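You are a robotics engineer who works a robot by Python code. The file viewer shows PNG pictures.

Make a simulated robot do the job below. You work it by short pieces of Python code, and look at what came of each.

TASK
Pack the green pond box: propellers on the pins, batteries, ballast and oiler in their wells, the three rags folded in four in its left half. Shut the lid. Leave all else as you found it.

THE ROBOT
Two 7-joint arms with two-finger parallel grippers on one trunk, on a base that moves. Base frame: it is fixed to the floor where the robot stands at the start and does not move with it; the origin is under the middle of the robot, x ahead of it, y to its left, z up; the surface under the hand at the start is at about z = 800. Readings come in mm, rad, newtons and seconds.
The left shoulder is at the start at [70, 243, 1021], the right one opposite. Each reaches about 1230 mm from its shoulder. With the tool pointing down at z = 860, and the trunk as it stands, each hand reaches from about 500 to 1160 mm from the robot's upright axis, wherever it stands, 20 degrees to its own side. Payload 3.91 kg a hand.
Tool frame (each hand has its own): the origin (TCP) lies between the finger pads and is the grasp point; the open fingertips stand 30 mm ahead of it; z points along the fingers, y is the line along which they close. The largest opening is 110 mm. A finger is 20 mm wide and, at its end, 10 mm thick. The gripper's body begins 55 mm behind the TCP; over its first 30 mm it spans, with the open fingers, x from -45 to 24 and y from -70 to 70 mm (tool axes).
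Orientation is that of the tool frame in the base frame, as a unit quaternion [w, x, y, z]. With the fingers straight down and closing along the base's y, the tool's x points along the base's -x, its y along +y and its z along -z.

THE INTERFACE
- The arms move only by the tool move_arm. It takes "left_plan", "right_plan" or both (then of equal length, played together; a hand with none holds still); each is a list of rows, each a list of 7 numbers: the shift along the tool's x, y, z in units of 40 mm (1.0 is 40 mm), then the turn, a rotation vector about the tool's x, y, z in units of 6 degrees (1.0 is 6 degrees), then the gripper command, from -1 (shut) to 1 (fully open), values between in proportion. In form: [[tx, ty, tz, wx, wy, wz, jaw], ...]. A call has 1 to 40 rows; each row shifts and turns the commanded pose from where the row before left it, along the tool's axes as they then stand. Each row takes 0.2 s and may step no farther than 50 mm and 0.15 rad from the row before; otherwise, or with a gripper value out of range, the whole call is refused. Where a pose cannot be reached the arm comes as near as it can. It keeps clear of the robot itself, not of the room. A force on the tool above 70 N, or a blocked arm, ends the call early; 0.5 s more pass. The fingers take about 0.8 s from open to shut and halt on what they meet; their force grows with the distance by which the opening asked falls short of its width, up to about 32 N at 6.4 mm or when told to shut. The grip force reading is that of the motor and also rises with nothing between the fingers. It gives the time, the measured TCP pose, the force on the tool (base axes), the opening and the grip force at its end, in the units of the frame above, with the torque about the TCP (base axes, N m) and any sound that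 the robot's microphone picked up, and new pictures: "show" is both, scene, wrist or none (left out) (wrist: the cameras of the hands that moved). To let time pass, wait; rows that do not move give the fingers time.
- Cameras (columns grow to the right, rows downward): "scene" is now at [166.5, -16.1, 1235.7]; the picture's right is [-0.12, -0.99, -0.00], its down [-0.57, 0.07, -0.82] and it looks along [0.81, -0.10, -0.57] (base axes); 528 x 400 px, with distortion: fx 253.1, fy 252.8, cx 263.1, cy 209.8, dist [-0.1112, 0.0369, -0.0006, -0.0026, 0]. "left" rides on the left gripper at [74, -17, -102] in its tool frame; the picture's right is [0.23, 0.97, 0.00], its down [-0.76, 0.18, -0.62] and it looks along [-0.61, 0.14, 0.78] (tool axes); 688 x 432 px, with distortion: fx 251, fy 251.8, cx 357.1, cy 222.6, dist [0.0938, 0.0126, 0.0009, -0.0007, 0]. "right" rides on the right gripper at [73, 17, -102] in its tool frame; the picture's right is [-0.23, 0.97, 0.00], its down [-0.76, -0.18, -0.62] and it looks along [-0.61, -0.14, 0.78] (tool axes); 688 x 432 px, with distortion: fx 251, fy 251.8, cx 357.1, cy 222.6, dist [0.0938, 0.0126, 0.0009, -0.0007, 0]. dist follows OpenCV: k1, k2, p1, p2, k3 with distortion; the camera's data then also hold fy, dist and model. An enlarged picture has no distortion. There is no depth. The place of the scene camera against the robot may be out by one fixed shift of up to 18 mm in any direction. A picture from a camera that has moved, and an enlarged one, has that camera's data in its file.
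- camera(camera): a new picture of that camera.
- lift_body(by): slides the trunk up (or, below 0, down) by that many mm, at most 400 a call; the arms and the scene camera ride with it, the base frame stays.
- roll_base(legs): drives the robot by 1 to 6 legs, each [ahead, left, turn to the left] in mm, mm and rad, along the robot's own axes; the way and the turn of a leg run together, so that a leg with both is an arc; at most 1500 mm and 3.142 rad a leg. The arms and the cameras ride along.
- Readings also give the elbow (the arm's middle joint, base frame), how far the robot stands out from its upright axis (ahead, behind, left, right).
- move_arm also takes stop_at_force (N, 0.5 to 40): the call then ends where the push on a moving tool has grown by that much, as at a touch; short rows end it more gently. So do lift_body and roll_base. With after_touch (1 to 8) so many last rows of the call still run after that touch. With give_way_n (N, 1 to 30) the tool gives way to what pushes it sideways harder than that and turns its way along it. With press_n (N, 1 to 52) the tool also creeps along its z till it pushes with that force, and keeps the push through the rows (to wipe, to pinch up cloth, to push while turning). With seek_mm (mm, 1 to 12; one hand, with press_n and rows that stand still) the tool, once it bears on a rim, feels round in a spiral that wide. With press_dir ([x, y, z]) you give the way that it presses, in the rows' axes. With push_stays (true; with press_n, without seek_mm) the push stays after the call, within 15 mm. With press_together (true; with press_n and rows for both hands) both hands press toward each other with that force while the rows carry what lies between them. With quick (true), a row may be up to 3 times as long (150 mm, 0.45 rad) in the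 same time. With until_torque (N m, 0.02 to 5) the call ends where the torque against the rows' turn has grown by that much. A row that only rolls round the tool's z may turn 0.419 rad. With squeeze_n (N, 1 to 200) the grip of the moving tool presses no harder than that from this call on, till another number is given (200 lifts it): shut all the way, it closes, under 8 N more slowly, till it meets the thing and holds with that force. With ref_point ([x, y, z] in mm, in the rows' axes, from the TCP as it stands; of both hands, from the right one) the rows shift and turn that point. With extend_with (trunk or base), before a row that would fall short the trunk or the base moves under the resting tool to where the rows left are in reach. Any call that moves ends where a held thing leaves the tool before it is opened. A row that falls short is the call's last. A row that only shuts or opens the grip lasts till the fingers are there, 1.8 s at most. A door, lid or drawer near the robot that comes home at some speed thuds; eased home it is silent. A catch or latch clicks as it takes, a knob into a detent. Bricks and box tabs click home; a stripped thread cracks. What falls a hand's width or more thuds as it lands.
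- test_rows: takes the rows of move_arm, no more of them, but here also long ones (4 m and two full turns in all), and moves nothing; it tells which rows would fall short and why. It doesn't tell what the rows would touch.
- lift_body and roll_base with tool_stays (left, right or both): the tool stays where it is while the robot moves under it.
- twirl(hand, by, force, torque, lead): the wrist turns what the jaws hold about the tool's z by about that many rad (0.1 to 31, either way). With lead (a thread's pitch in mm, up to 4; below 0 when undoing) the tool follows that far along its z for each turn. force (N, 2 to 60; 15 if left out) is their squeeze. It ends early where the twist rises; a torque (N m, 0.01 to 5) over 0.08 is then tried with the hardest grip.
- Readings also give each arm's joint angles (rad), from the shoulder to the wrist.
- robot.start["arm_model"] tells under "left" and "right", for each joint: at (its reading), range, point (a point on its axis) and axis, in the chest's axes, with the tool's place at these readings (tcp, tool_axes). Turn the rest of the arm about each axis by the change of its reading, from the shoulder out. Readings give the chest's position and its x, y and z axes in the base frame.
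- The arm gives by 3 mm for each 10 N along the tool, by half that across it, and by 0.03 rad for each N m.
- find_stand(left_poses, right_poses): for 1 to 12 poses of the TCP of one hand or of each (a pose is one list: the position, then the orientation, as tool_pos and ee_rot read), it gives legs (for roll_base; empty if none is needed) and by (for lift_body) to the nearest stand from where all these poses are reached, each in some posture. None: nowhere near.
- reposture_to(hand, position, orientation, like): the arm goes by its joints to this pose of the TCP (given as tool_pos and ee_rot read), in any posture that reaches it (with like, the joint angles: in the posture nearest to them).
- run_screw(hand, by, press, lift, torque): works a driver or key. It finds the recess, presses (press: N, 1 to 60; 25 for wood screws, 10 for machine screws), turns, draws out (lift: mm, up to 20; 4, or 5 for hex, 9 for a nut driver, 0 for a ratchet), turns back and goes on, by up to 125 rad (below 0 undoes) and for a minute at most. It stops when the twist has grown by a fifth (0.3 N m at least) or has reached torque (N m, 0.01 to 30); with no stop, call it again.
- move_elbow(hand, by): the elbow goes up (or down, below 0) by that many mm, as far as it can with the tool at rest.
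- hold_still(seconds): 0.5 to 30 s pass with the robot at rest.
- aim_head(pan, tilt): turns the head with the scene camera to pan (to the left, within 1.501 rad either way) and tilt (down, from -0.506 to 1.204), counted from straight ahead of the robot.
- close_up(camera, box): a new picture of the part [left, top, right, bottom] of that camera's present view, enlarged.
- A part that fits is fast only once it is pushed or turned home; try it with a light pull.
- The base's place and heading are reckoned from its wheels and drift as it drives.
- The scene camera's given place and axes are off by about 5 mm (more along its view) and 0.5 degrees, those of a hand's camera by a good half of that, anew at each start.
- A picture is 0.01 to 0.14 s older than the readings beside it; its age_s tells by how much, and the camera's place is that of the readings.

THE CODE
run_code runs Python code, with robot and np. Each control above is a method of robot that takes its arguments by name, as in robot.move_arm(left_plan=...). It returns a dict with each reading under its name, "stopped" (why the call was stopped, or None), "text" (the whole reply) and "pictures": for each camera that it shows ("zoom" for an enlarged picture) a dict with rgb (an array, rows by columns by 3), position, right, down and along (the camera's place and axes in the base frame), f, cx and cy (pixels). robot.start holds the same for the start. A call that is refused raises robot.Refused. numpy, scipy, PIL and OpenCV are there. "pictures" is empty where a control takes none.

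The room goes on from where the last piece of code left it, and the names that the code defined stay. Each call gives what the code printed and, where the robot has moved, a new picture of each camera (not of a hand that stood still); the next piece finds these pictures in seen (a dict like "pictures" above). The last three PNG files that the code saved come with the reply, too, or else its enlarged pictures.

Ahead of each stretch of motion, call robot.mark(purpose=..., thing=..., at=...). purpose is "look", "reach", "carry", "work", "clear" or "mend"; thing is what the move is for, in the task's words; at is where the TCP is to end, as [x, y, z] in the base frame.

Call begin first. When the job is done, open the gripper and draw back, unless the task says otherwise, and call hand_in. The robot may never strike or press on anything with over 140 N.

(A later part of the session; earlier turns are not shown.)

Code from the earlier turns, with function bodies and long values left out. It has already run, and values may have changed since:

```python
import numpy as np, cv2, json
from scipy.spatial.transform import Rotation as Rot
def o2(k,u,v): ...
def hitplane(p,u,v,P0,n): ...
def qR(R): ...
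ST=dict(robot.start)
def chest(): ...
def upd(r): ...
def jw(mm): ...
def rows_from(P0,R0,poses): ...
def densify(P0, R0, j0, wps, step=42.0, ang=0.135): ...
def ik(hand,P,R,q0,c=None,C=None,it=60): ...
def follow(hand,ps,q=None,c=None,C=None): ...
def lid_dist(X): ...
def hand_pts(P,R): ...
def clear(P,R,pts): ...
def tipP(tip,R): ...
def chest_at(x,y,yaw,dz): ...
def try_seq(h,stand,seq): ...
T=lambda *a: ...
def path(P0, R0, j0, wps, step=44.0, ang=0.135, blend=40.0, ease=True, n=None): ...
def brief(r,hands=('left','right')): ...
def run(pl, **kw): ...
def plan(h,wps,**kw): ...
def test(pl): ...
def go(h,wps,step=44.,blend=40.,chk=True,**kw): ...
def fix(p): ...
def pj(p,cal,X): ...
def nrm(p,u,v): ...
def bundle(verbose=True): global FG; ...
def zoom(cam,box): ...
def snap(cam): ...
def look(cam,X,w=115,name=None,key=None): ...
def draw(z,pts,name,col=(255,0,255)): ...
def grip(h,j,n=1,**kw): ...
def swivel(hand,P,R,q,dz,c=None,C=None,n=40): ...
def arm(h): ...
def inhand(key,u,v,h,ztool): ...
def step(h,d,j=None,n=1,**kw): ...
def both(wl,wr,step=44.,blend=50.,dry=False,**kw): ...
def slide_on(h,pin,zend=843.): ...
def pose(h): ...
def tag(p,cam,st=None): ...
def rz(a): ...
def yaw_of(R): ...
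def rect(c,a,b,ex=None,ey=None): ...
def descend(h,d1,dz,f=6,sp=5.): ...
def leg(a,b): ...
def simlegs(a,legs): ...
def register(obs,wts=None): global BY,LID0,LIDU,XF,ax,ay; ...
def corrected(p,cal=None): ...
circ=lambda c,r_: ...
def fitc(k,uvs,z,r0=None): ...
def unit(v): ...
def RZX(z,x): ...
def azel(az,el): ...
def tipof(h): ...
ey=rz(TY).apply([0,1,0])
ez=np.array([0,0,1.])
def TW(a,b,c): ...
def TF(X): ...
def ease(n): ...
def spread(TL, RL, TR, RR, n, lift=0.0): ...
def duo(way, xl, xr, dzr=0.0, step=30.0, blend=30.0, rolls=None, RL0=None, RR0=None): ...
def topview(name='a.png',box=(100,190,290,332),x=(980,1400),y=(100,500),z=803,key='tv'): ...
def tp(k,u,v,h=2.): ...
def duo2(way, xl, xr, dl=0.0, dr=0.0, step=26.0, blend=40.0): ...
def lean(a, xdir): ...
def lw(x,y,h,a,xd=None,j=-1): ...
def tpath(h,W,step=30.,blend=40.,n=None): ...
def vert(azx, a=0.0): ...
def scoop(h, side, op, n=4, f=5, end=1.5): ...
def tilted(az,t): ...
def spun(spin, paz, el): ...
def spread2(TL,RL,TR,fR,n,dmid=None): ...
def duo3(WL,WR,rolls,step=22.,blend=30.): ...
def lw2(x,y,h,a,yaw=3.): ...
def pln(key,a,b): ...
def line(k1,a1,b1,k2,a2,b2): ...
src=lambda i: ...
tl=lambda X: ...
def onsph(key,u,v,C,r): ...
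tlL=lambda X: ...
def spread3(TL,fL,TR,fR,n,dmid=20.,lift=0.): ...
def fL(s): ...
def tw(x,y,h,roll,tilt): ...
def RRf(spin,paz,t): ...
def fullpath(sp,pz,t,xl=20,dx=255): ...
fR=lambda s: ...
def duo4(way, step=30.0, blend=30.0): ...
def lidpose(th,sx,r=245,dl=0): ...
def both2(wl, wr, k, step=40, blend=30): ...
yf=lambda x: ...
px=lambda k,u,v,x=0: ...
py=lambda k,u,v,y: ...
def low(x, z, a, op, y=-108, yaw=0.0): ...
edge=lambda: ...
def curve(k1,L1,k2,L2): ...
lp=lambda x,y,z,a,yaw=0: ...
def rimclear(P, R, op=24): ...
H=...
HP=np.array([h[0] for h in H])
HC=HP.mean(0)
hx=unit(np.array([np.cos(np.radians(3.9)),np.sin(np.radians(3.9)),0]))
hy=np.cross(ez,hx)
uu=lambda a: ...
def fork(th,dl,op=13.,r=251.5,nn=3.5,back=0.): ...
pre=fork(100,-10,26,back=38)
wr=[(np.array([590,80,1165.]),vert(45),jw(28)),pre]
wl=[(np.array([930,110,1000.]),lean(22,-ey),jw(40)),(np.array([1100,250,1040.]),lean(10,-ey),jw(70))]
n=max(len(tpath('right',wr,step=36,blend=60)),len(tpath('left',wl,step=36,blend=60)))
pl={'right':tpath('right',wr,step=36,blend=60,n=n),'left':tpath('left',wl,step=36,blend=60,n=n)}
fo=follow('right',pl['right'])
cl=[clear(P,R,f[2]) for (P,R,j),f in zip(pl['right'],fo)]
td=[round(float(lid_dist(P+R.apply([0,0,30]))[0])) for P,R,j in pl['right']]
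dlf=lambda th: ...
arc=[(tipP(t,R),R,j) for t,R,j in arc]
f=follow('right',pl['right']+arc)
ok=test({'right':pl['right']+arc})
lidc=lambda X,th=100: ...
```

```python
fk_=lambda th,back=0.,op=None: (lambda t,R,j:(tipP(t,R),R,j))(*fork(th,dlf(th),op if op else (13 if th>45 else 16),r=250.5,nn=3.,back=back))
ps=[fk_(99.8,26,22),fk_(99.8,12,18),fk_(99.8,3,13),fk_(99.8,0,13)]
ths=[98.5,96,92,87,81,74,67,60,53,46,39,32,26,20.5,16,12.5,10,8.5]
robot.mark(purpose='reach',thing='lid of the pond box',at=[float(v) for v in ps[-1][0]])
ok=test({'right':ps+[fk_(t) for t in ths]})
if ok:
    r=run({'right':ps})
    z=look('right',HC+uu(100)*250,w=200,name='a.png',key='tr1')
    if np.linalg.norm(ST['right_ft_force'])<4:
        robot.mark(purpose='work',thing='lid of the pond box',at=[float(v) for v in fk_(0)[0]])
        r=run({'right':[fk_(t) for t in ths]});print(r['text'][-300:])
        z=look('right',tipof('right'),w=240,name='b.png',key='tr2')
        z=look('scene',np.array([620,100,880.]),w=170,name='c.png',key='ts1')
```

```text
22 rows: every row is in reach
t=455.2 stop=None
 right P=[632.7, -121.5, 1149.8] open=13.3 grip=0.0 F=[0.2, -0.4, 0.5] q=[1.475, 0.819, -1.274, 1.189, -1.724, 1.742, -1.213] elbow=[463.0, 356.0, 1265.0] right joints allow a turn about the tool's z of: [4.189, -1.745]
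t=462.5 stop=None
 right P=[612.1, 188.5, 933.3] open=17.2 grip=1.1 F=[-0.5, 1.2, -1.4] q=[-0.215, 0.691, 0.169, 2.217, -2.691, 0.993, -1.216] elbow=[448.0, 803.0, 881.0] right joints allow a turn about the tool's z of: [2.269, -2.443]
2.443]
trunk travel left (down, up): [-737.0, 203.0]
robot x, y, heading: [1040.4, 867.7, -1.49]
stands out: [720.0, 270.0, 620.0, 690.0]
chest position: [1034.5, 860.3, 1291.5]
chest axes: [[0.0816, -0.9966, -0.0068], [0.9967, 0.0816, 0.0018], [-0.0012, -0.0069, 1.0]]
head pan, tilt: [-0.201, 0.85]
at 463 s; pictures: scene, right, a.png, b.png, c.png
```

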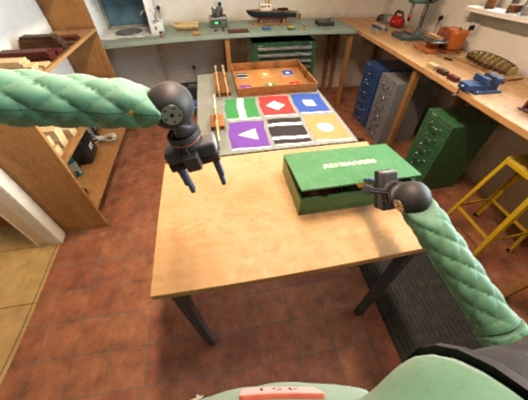

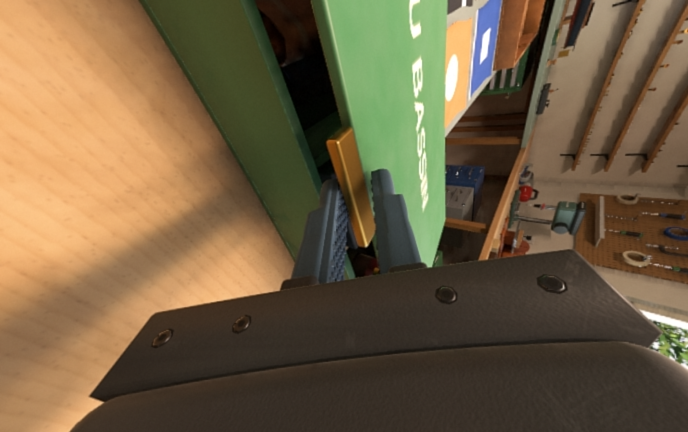

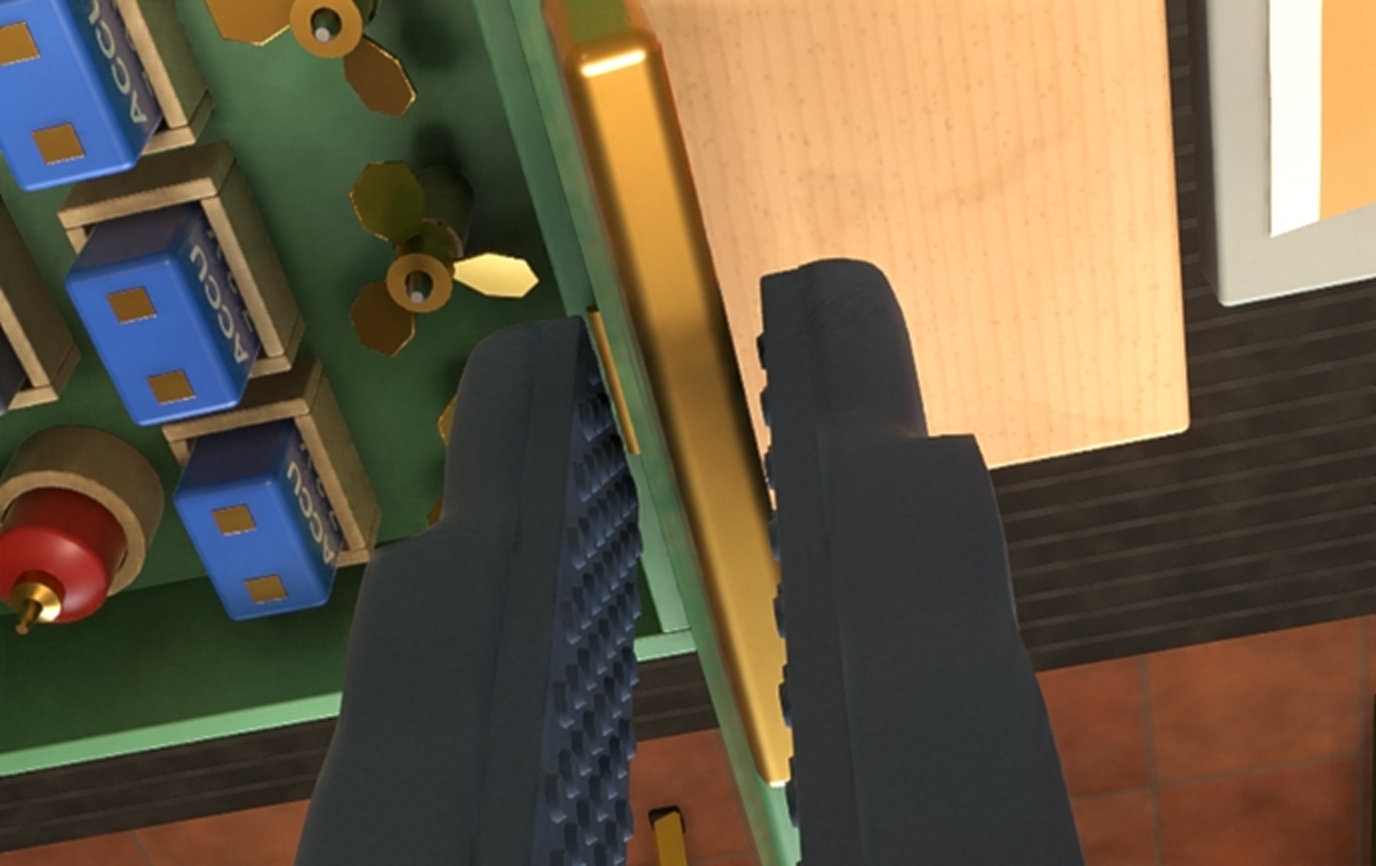

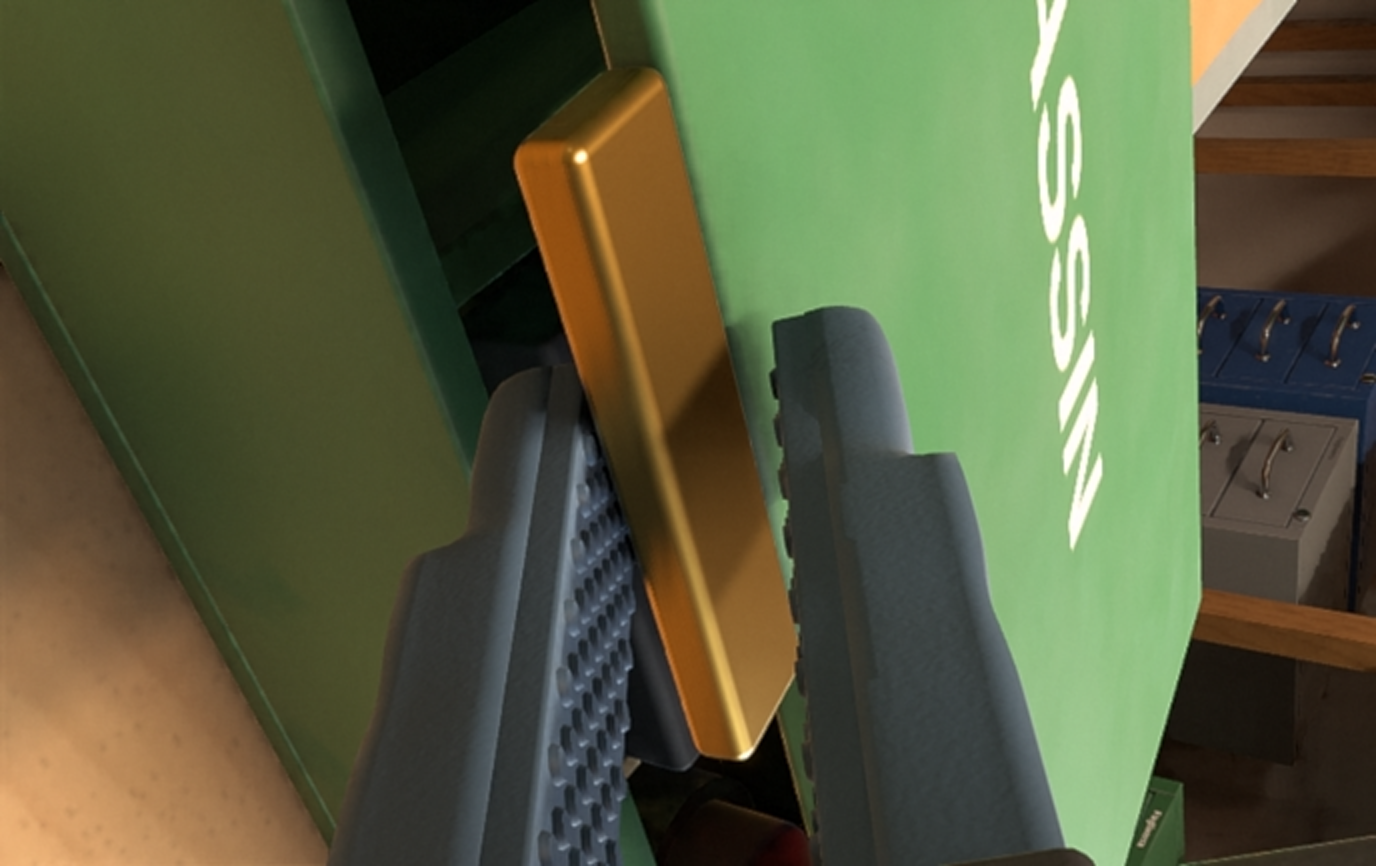

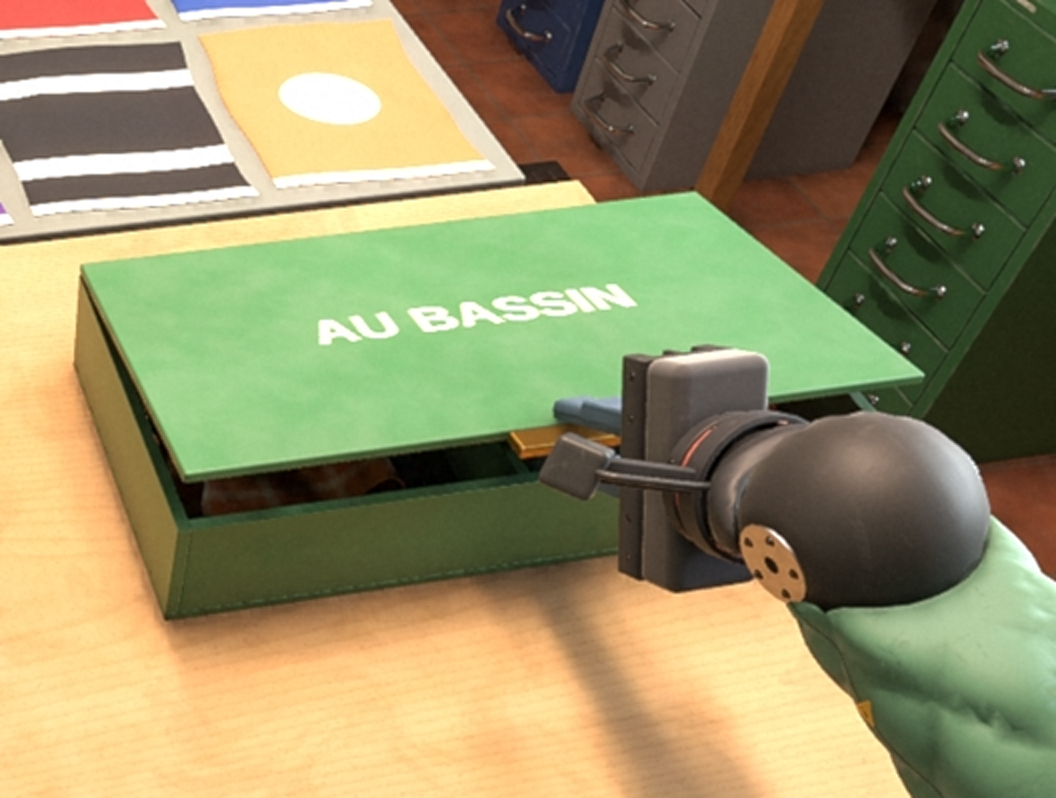

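```python
ps=[fk_(t) for t in(7,5.4,4,2.8,1.9,1.2,0.6,0.1,-0.3)]
if test({'right':ps}):
    robot.mark(purpose='work',thing='lid of the pond box',at=[float(v) for v in ps[-1][0]])
    r=run({'right':ps},stop_at_force=9);print([l for l in r['text'].split('\n') if 'sound' in l.lower() or 'hear' in l.lower()])
z=look('right',tipof('right'),w=240,name='b.png',key='tr2')
z=look('scene',np.array([620,100,880.]),w=170,name='c.png',key='ts1')
```

```text
9 rows: every row is in reach
t=464.8 stop=None
 right P=[612.2, 193.0, 894.4] open=16.8 grip=0.4 F=[-1.5, 0.0, 2.7] q=[-0.276, 0.616, 0.171, 2.175, -2.772, 0.803, -1.25] elbow=[476.0, 837.0, 861.0] right joints allow a turn about the tool's z of: [2.094, -1.92]
[]
at 465 s; pictures: scene, right, b.png, c.png
```

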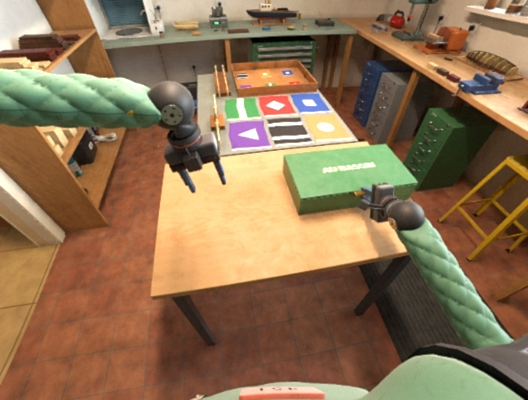

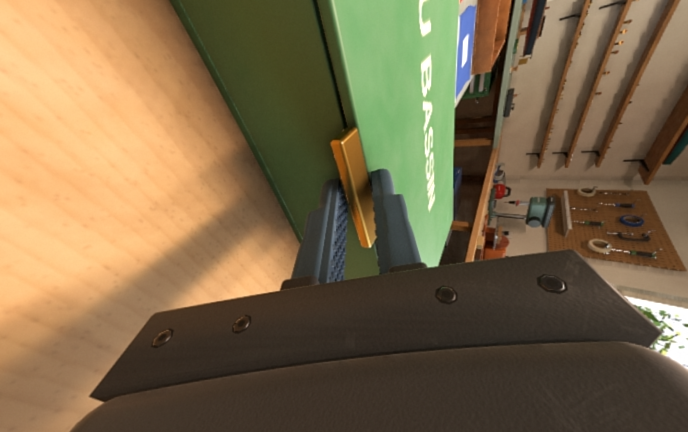

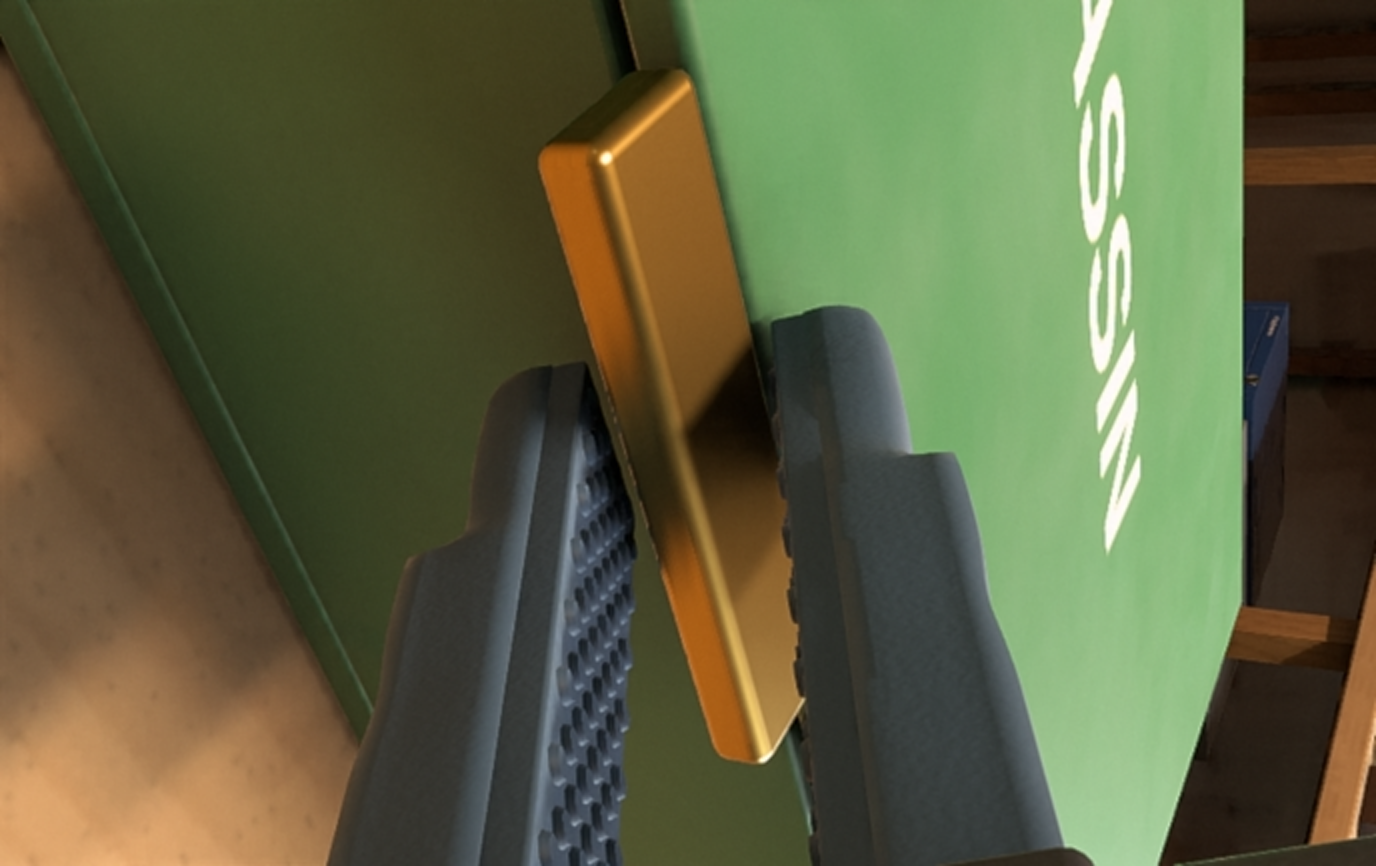

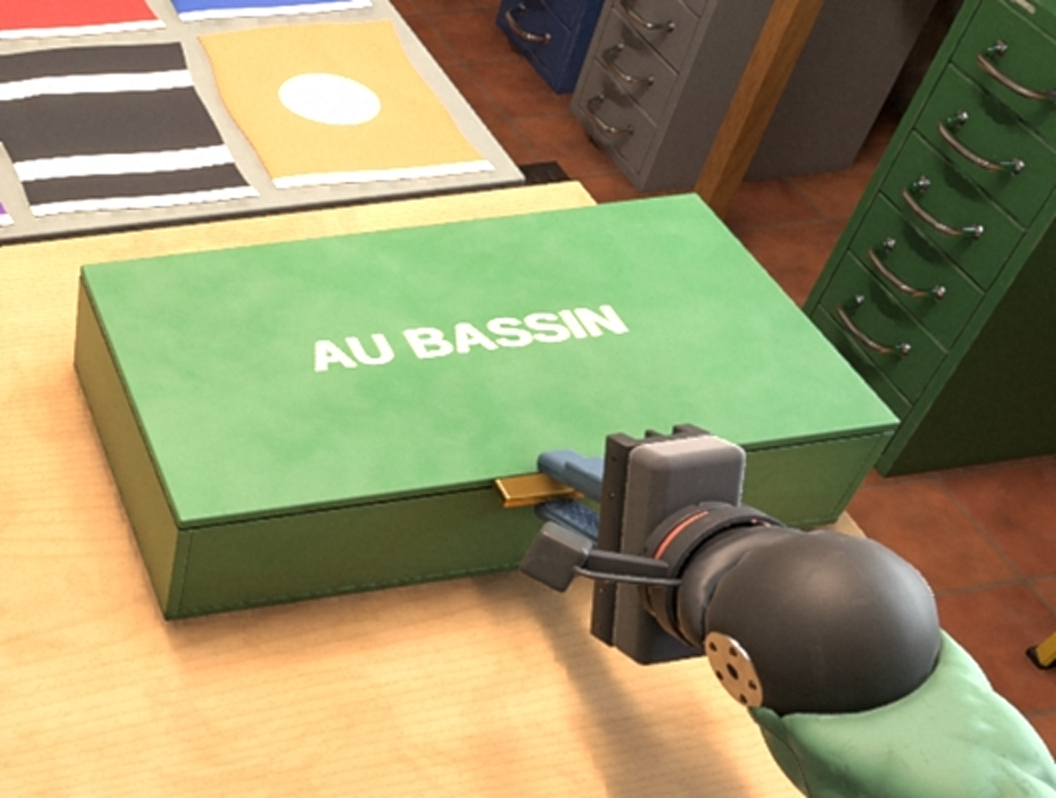

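```python
P,R=pose('right');bk=-R.apply([0,0,1])
ps=[(P+bk*3,R,jw(26)),(P+bk*16,R,jw(32))]+path(P+bk*16,R,jw(32),[(P+bk*60,R,jw(50)),(P+bk*90+[0,-10,70],Rot.from_rotvec(hx*np.radians(15))*R,jw(80))],step=30,blend=30)
if test({'right':ps}):
    robot.mark(purpose='clear',thing='lid of the pond box',at=[float(v) for v in ps[-1][0]])
    r=run({'right':ps})
z=look('scene',np.array([620,60,860.]),w=170,name='a.png',key='ts1')
z=look('left',np.array([843,55,880.]),w=260,name='b.png',key='tl1')
z=look('right',np.array([620,160,880.]),w=400,name='c.png',key='tr2')
```

```text
8 rows: every row is in reach
t=467.5 stop=None
 right P=[605.4, 262.6, 1002.2] open=80.0 grip=0.0 F=[-1.1, 0.2, 0.7] q=[-0.318, 0.817, 0.323, 2.396, -2.517, 1.232, -1.129] elbow=[393.0, 826.0, 938.0] right joints allow a turn about the tool's z of: [5.061, -2.618]
at 468 s; pictures: scene, right, a.png, b.png, c.png
```

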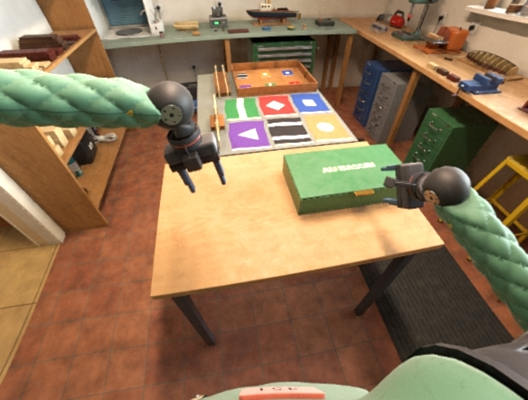

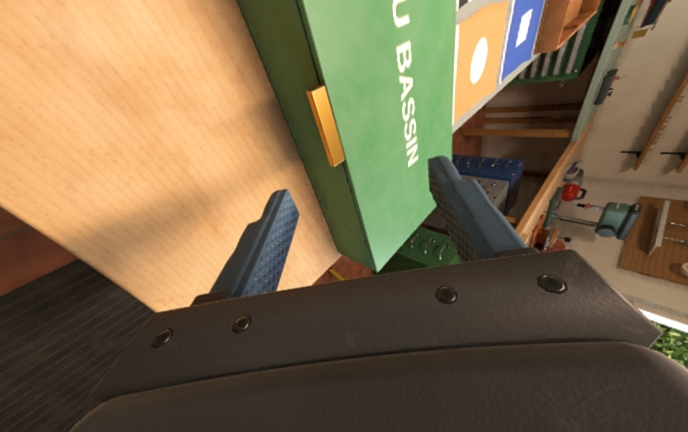

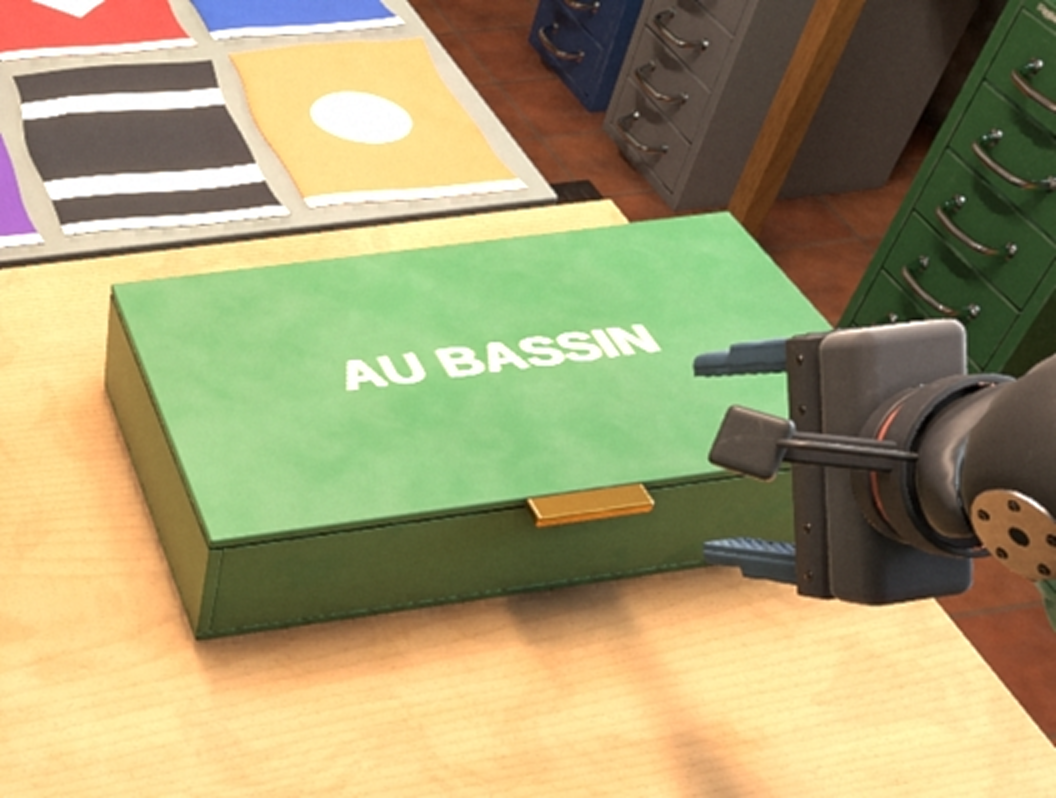

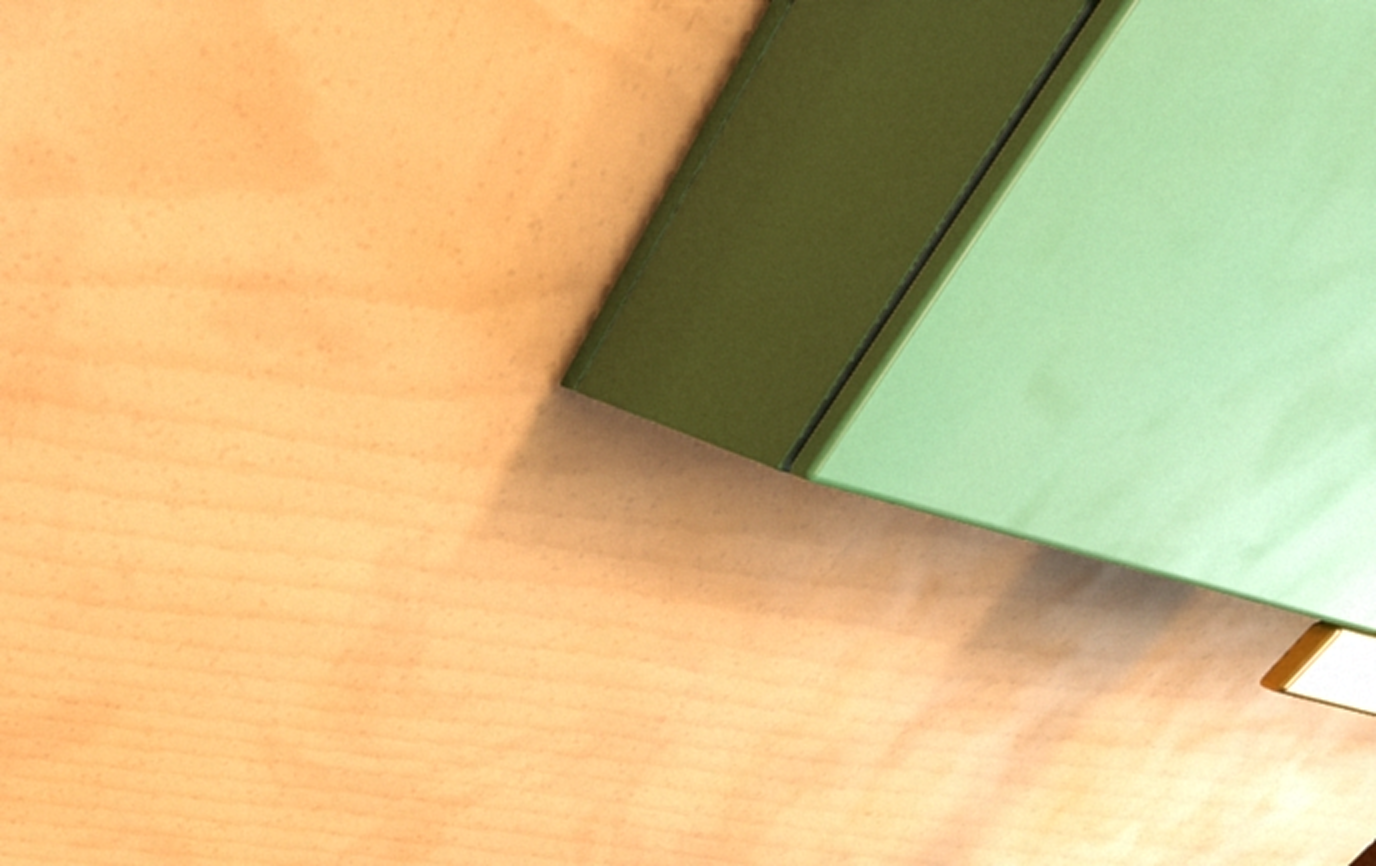

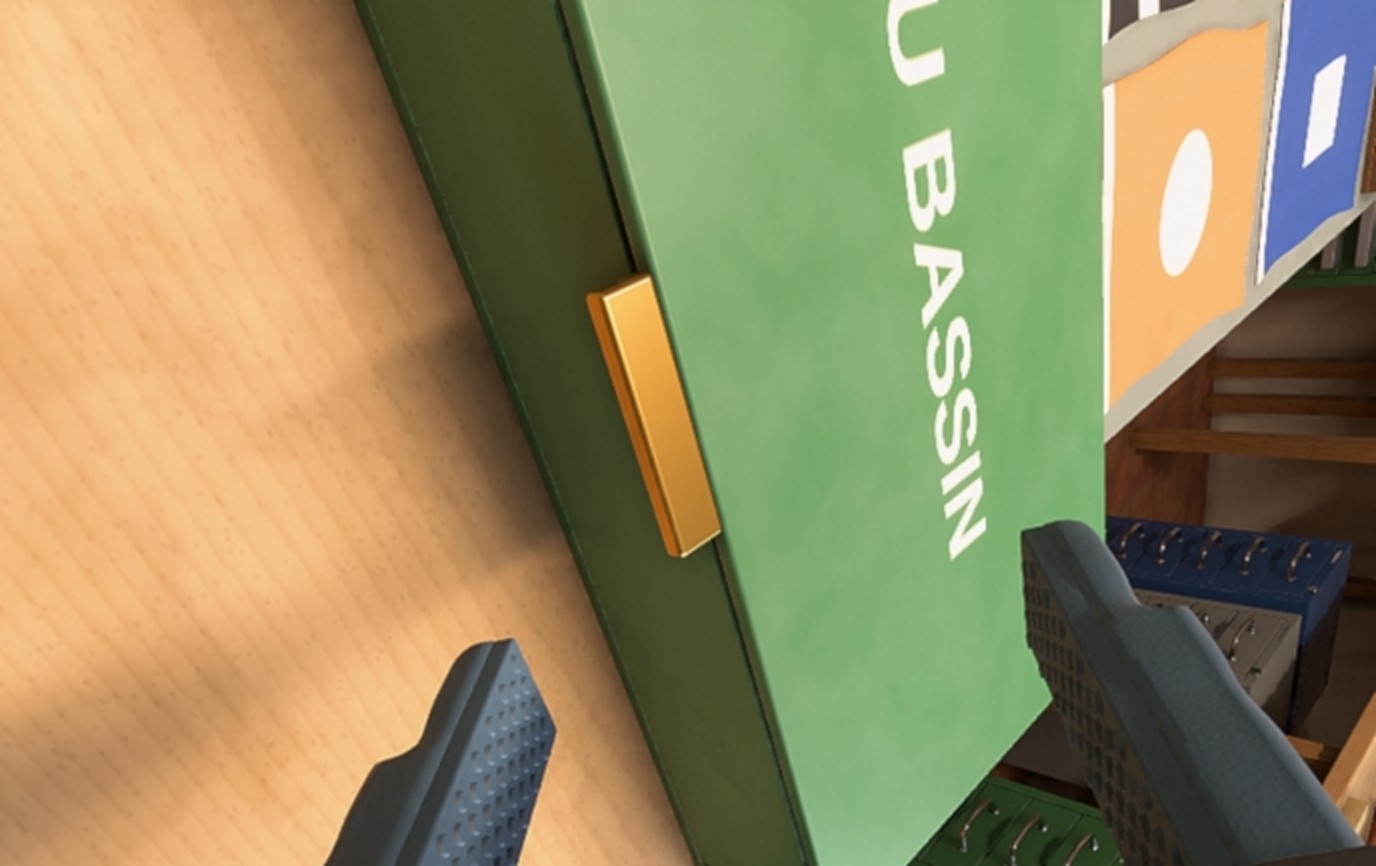

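Request:
hand_in()

```text
Handed in.
```

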